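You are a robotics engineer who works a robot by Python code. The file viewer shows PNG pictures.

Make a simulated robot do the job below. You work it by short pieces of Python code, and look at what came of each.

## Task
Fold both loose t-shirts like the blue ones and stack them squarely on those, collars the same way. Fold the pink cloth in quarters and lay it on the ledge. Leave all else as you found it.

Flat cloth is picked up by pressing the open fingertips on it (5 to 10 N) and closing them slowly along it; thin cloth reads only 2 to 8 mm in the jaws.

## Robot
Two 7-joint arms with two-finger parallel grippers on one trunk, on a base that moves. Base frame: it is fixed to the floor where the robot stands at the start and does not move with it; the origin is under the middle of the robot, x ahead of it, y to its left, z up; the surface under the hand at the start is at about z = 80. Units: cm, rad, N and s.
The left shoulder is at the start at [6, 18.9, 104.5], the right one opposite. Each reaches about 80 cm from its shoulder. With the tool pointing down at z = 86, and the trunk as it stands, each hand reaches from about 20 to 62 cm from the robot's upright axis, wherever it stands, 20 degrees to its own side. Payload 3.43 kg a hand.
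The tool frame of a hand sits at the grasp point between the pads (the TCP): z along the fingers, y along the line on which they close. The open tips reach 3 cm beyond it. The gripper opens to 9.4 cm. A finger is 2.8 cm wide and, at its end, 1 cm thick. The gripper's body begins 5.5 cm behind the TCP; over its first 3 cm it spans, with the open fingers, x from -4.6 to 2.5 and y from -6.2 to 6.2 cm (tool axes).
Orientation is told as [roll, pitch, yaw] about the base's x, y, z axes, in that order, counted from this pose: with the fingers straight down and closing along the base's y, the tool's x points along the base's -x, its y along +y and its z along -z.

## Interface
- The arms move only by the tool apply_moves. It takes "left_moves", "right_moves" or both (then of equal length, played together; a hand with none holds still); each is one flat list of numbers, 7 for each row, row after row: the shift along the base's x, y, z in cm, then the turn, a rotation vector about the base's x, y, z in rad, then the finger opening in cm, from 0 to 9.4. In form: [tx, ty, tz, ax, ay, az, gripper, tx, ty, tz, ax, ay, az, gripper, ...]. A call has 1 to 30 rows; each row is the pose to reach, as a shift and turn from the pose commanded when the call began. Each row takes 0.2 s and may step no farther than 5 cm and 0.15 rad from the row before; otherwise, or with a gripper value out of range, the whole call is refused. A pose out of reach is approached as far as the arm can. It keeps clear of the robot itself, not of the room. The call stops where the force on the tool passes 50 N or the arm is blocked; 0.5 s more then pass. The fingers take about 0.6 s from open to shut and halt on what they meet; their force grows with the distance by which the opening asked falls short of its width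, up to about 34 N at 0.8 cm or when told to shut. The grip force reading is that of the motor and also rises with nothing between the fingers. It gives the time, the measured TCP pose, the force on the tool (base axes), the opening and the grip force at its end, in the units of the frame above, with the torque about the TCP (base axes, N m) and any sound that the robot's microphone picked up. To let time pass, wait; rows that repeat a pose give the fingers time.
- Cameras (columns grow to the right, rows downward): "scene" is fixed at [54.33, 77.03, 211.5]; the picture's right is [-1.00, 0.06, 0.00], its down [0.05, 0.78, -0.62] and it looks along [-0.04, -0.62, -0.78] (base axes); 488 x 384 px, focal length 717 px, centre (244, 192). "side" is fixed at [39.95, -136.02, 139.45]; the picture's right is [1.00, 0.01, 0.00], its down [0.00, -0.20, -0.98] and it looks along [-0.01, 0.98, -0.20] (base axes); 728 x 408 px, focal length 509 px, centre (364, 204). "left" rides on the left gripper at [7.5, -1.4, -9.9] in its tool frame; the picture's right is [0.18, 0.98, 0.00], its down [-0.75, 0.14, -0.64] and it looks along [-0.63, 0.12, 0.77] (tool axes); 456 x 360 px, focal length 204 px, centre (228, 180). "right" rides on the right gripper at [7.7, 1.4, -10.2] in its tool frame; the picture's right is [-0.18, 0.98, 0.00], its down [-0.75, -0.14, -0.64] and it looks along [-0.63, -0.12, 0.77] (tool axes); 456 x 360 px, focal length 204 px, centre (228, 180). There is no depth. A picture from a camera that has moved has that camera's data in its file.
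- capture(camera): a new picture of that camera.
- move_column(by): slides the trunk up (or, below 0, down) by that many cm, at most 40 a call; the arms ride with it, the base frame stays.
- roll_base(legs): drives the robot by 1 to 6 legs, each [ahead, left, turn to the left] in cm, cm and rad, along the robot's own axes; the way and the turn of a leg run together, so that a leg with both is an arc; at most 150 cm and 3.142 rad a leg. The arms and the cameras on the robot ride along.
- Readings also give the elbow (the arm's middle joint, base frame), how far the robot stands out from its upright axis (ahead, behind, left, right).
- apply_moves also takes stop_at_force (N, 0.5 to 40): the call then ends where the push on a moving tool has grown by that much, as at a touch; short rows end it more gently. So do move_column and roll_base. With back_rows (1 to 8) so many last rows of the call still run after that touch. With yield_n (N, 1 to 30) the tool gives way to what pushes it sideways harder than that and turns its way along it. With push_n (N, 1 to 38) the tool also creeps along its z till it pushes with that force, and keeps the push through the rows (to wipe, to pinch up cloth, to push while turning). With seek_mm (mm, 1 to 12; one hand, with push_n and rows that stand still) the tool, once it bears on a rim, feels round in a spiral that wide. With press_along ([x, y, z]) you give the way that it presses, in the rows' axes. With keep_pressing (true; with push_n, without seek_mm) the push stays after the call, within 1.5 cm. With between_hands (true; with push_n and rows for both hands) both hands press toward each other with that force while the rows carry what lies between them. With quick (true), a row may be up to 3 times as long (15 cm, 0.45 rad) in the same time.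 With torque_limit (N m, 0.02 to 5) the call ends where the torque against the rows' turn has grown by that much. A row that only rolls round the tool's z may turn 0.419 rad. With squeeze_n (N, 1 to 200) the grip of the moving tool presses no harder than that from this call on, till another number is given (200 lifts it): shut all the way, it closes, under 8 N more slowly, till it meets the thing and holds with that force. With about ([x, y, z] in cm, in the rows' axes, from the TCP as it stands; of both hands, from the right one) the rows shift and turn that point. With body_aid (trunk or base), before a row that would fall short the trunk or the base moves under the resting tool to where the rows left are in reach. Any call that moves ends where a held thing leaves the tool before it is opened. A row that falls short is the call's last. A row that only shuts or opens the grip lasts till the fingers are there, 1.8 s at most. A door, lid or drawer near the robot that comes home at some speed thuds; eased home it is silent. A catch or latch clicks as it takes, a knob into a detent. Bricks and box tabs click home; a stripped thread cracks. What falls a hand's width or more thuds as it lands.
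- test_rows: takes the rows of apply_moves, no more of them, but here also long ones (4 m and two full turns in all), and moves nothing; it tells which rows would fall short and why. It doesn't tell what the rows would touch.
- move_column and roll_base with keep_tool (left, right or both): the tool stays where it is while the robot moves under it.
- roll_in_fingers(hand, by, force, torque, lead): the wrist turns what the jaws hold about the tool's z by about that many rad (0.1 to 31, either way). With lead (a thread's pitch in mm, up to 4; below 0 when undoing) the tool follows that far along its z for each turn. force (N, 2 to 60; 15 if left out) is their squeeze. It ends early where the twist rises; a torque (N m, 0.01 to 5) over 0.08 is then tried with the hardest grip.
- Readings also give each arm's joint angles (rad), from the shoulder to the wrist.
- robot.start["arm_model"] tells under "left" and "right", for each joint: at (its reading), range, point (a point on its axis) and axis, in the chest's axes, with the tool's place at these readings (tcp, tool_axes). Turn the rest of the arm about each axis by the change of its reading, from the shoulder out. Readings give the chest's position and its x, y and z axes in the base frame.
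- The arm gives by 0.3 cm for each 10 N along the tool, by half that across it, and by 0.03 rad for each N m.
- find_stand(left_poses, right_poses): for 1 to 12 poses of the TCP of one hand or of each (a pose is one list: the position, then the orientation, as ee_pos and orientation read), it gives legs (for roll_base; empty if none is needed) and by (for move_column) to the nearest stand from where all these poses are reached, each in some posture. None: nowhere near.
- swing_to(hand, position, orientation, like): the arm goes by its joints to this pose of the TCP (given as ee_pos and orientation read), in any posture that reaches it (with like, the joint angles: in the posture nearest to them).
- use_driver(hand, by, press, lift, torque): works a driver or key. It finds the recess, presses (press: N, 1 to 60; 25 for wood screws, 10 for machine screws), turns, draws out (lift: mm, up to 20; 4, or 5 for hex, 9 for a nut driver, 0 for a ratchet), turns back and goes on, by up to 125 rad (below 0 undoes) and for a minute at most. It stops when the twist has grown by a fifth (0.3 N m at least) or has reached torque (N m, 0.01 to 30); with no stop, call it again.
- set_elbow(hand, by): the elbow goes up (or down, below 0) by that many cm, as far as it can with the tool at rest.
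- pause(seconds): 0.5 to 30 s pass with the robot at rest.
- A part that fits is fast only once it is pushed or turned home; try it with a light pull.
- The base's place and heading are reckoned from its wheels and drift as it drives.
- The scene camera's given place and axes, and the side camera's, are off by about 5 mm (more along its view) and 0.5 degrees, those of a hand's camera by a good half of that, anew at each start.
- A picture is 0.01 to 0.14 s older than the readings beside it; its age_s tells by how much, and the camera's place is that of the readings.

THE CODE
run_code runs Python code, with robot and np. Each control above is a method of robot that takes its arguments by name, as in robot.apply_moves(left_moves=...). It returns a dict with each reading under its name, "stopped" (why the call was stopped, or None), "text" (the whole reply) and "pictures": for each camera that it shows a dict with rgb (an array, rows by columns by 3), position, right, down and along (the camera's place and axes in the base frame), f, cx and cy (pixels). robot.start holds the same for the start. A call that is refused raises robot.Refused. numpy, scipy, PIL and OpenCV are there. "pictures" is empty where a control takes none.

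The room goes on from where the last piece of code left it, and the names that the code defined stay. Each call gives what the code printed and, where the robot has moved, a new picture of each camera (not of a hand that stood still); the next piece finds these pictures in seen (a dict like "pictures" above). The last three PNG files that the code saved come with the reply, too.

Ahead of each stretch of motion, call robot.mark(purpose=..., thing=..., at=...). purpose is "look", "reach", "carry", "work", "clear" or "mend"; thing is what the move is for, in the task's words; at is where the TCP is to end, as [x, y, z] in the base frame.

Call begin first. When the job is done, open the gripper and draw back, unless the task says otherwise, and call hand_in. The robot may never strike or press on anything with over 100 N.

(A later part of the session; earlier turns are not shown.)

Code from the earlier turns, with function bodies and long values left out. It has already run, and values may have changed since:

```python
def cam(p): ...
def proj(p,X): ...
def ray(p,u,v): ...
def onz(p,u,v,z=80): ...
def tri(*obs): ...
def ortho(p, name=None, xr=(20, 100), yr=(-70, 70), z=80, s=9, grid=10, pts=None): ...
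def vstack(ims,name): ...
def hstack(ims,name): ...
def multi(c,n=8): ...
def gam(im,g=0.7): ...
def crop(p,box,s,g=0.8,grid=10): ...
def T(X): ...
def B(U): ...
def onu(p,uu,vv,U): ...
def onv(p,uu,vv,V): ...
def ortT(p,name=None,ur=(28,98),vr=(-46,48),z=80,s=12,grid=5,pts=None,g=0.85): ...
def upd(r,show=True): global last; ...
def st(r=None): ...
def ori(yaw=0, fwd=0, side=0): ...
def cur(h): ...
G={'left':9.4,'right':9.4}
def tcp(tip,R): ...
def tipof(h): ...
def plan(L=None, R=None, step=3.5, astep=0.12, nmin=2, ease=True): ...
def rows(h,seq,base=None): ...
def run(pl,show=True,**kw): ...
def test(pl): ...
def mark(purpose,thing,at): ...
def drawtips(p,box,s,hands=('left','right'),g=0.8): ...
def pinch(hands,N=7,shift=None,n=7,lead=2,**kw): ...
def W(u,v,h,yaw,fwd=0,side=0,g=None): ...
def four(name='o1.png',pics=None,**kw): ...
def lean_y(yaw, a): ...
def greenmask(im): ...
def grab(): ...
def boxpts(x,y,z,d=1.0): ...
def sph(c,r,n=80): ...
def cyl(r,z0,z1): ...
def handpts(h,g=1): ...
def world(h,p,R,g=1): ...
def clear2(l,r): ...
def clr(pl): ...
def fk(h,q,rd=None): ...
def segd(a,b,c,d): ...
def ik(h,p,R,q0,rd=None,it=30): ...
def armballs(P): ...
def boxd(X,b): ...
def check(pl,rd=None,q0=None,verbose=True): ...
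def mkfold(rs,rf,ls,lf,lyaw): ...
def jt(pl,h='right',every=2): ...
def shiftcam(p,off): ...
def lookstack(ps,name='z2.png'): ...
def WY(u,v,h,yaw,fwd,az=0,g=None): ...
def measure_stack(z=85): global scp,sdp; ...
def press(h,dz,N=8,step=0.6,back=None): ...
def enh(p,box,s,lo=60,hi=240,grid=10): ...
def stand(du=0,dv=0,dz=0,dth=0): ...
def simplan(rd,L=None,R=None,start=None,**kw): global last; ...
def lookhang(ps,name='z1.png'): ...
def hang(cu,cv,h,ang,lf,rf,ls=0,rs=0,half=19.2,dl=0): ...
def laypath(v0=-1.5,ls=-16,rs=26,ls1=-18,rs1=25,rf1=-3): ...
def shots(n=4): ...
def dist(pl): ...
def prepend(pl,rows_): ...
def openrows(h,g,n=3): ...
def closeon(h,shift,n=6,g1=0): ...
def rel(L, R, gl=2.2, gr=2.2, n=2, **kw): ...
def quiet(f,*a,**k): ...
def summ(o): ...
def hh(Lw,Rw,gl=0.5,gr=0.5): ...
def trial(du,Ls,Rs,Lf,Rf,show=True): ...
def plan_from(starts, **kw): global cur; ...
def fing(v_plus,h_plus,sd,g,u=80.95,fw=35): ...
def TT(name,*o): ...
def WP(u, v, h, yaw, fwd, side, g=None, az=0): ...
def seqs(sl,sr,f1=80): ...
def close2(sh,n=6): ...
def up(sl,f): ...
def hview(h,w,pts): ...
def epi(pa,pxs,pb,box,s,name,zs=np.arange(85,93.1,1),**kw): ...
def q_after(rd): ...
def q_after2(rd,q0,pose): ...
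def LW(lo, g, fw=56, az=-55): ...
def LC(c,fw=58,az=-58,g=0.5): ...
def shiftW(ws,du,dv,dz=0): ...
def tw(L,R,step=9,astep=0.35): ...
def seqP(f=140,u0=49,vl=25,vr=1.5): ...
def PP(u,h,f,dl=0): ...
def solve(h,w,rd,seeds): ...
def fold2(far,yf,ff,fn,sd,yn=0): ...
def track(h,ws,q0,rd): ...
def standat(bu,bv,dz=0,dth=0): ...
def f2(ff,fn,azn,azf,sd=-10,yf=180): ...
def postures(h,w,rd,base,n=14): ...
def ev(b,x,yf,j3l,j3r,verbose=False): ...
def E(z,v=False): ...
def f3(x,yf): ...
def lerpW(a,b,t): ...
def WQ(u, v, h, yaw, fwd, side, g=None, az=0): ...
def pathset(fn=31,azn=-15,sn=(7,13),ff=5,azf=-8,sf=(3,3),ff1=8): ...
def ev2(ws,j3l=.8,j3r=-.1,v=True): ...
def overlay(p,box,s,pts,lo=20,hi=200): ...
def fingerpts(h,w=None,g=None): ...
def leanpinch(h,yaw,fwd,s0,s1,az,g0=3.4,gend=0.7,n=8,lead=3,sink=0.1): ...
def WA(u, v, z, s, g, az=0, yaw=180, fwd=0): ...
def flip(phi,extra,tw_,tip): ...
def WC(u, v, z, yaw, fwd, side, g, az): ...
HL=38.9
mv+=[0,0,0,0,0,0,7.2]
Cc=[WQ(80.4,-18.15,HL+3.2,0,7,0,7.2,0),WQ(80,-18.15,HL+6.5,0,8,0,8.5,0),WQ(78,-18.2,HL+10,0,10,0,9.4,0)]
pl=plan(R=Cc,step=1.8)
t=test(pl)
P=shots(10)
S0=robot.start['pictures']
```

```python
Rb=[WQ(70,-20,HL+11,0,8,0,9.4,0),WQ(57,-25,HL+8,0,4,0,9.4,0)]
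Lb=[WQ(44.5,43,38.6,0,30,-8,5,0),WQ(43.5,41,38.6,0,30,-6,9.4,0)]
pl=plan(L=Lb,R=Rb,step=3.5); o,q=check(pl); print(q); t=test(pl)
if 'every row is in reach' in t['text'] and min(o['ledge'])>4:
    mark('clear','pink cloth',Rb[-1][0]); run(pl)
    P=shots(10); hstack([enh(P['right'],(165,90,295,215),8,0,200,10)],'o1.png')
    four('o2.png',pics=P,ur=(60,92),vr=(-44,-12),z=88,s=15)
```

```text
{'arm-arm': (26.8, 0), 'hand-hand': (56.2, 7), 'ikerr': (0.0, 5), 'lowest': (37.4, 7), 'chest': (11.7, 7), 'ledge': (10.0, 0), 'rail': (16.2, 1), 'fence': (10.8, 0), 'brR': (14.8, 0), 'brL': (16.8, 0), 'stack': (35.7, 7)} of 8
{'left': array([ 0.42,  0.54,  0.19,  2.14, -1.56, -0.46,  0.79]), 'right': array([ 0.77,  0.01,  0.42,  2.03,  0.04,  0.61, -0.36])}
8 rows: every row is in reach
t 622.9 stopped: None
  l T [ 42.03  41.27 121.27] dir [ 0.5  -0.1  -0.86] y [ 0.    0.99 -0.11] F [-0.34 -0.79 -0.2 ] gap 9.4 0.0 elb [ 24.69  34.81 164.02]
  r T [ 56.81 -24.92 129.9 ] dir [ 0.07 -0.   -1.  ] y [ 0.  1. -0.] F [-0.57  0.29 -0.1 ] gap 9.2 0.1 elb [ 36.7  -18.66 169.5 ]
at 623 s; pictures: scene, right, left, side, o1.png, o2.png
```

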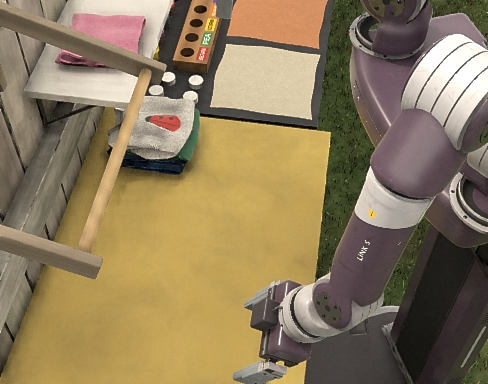

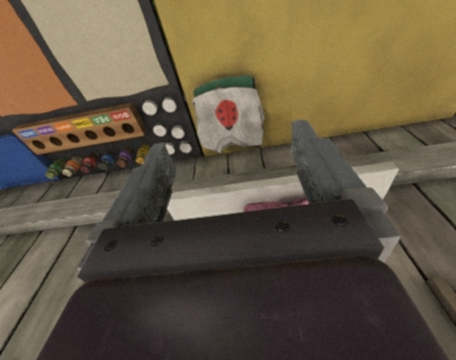

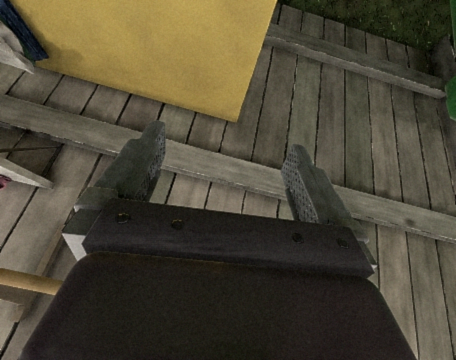

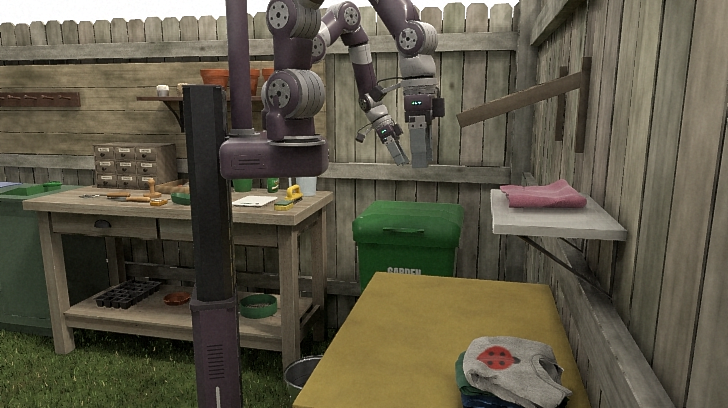

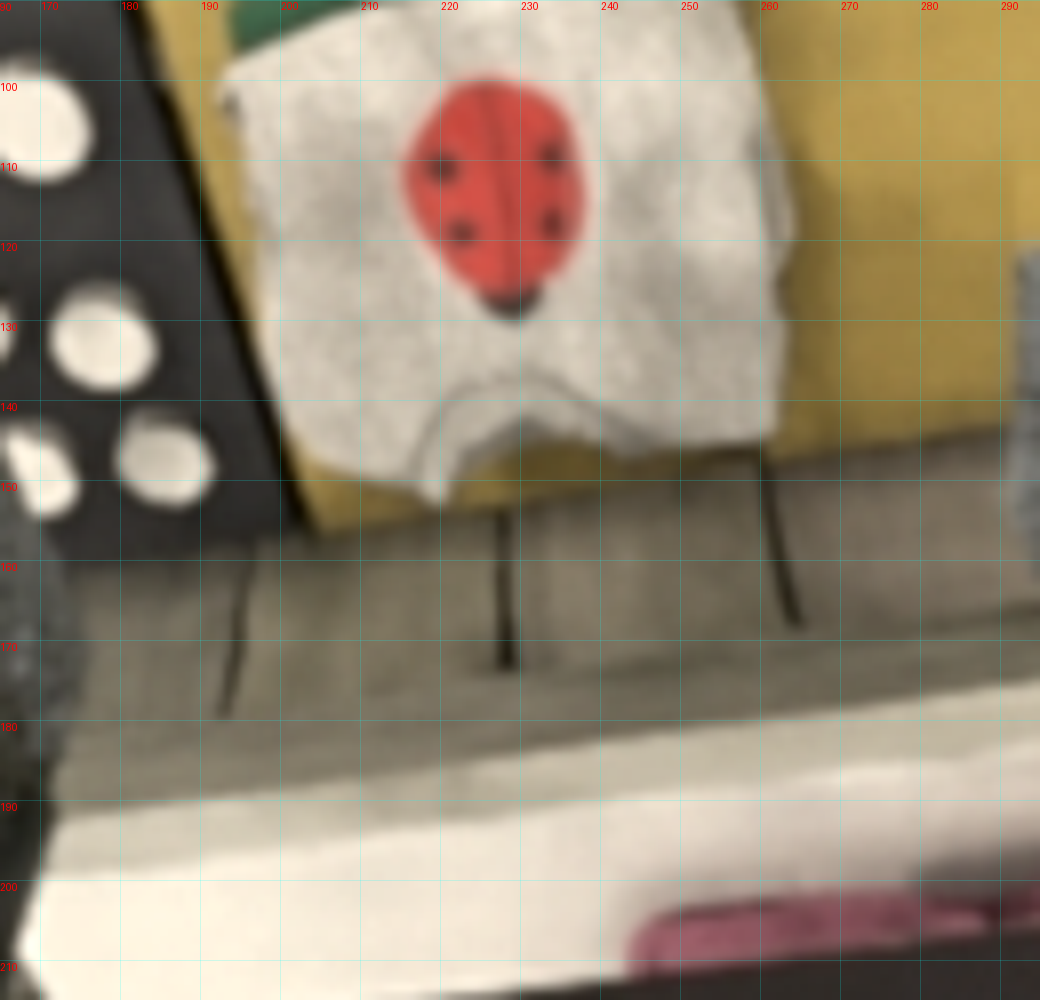

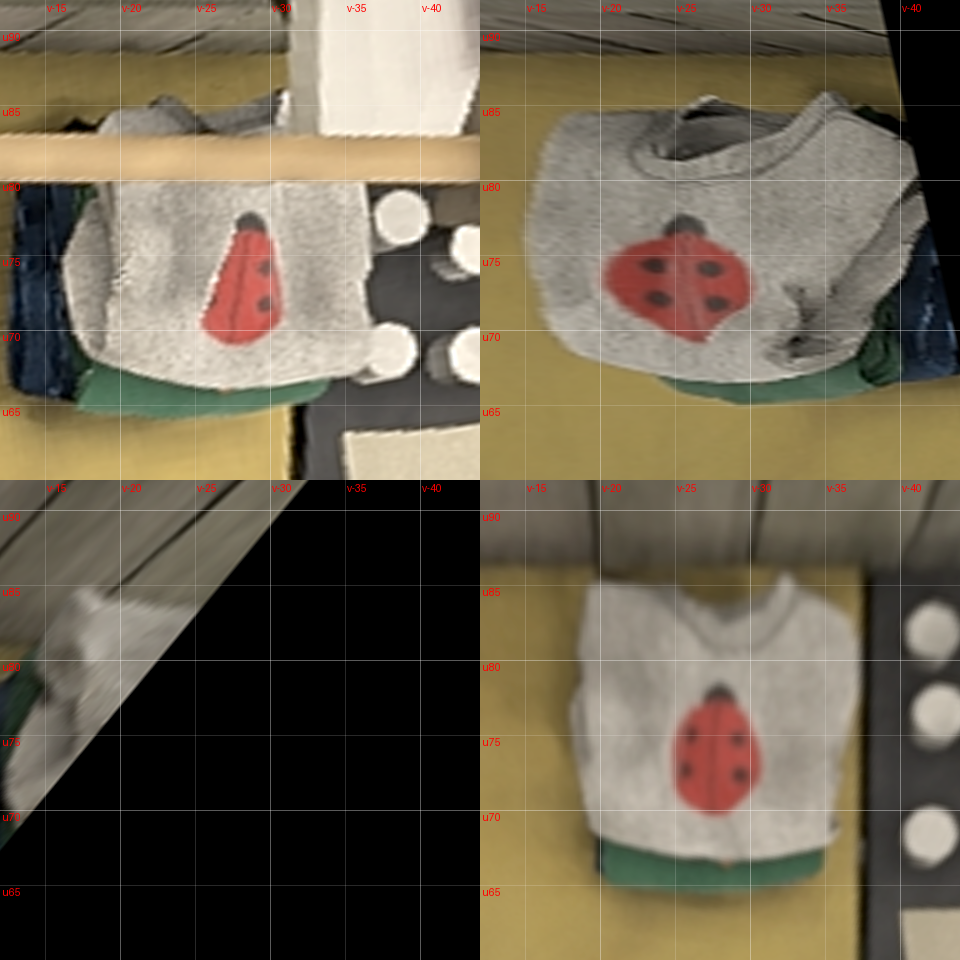

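```python
S0=robot.start['pictures']
hstack([enh(S0['scene'],(0,0,488,384),1.2,0,255,100),enh(P['scene'],(0,0,488,384),1.2,0,255,100)],'o1.png')
vstack([enh(S0['side'],(0,0,728,408),1.2,0,255,200),enh(P['side'],(0,0,728,408),1.2,0,255,200)],'o2.png')
st()
```

```text
t 622.9 stopped: None
  l T [ 42.03  41.27 121.27] dir [ 0.5  -0.1  -0.86] y [ 0.    0.99 -0.11] F [-0.34 -0.79 -0.2 ] gap 9.4 0.0 elb [ 24.69  34.81 164.02]
  r T [ 56.81 -24.92 129.9 ] dir [ 0.07 -0.   -1.  ] y [ 0.  1. -0.] F [-0.57  0.29 -0.1 ] gap 9.2 0.1 elb [ 36.7  -18.66 169.5 ]
at 623 s; pictures: o1.png, o2.png
```

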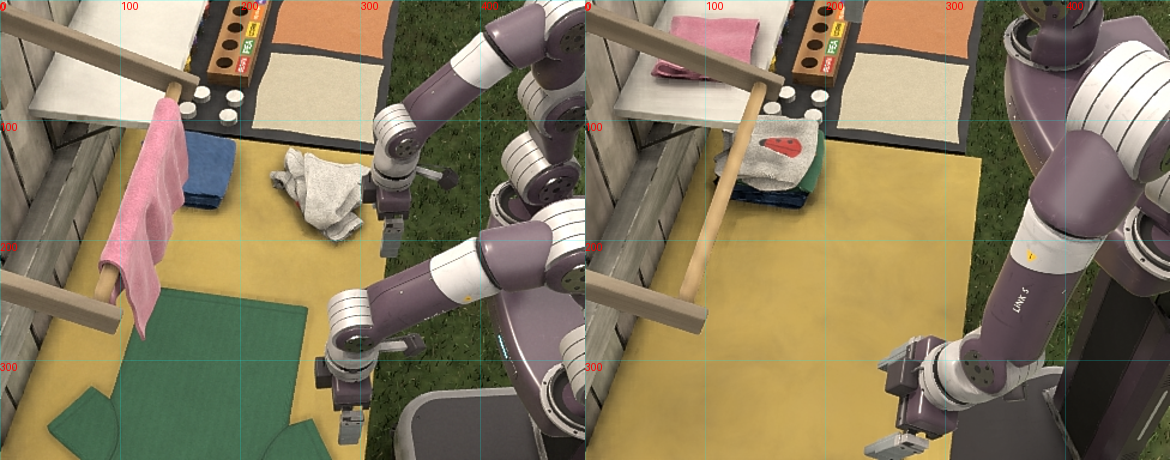

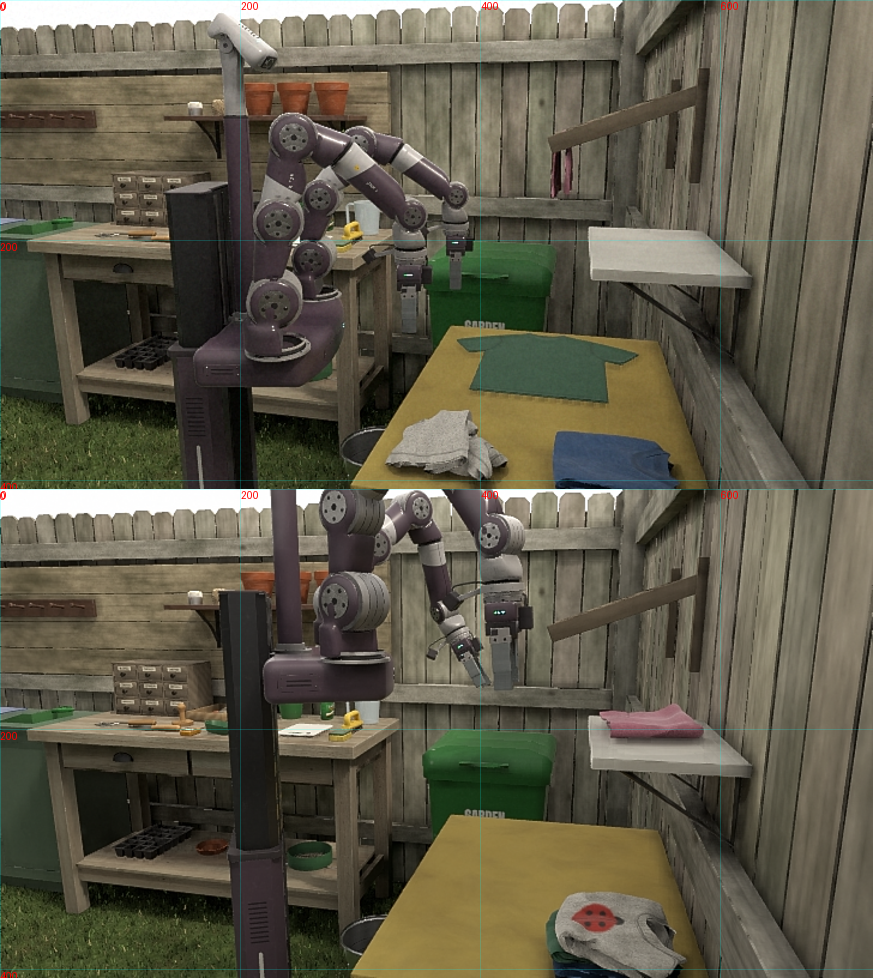

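Request:
hand_in()

```text
Handed in.
```

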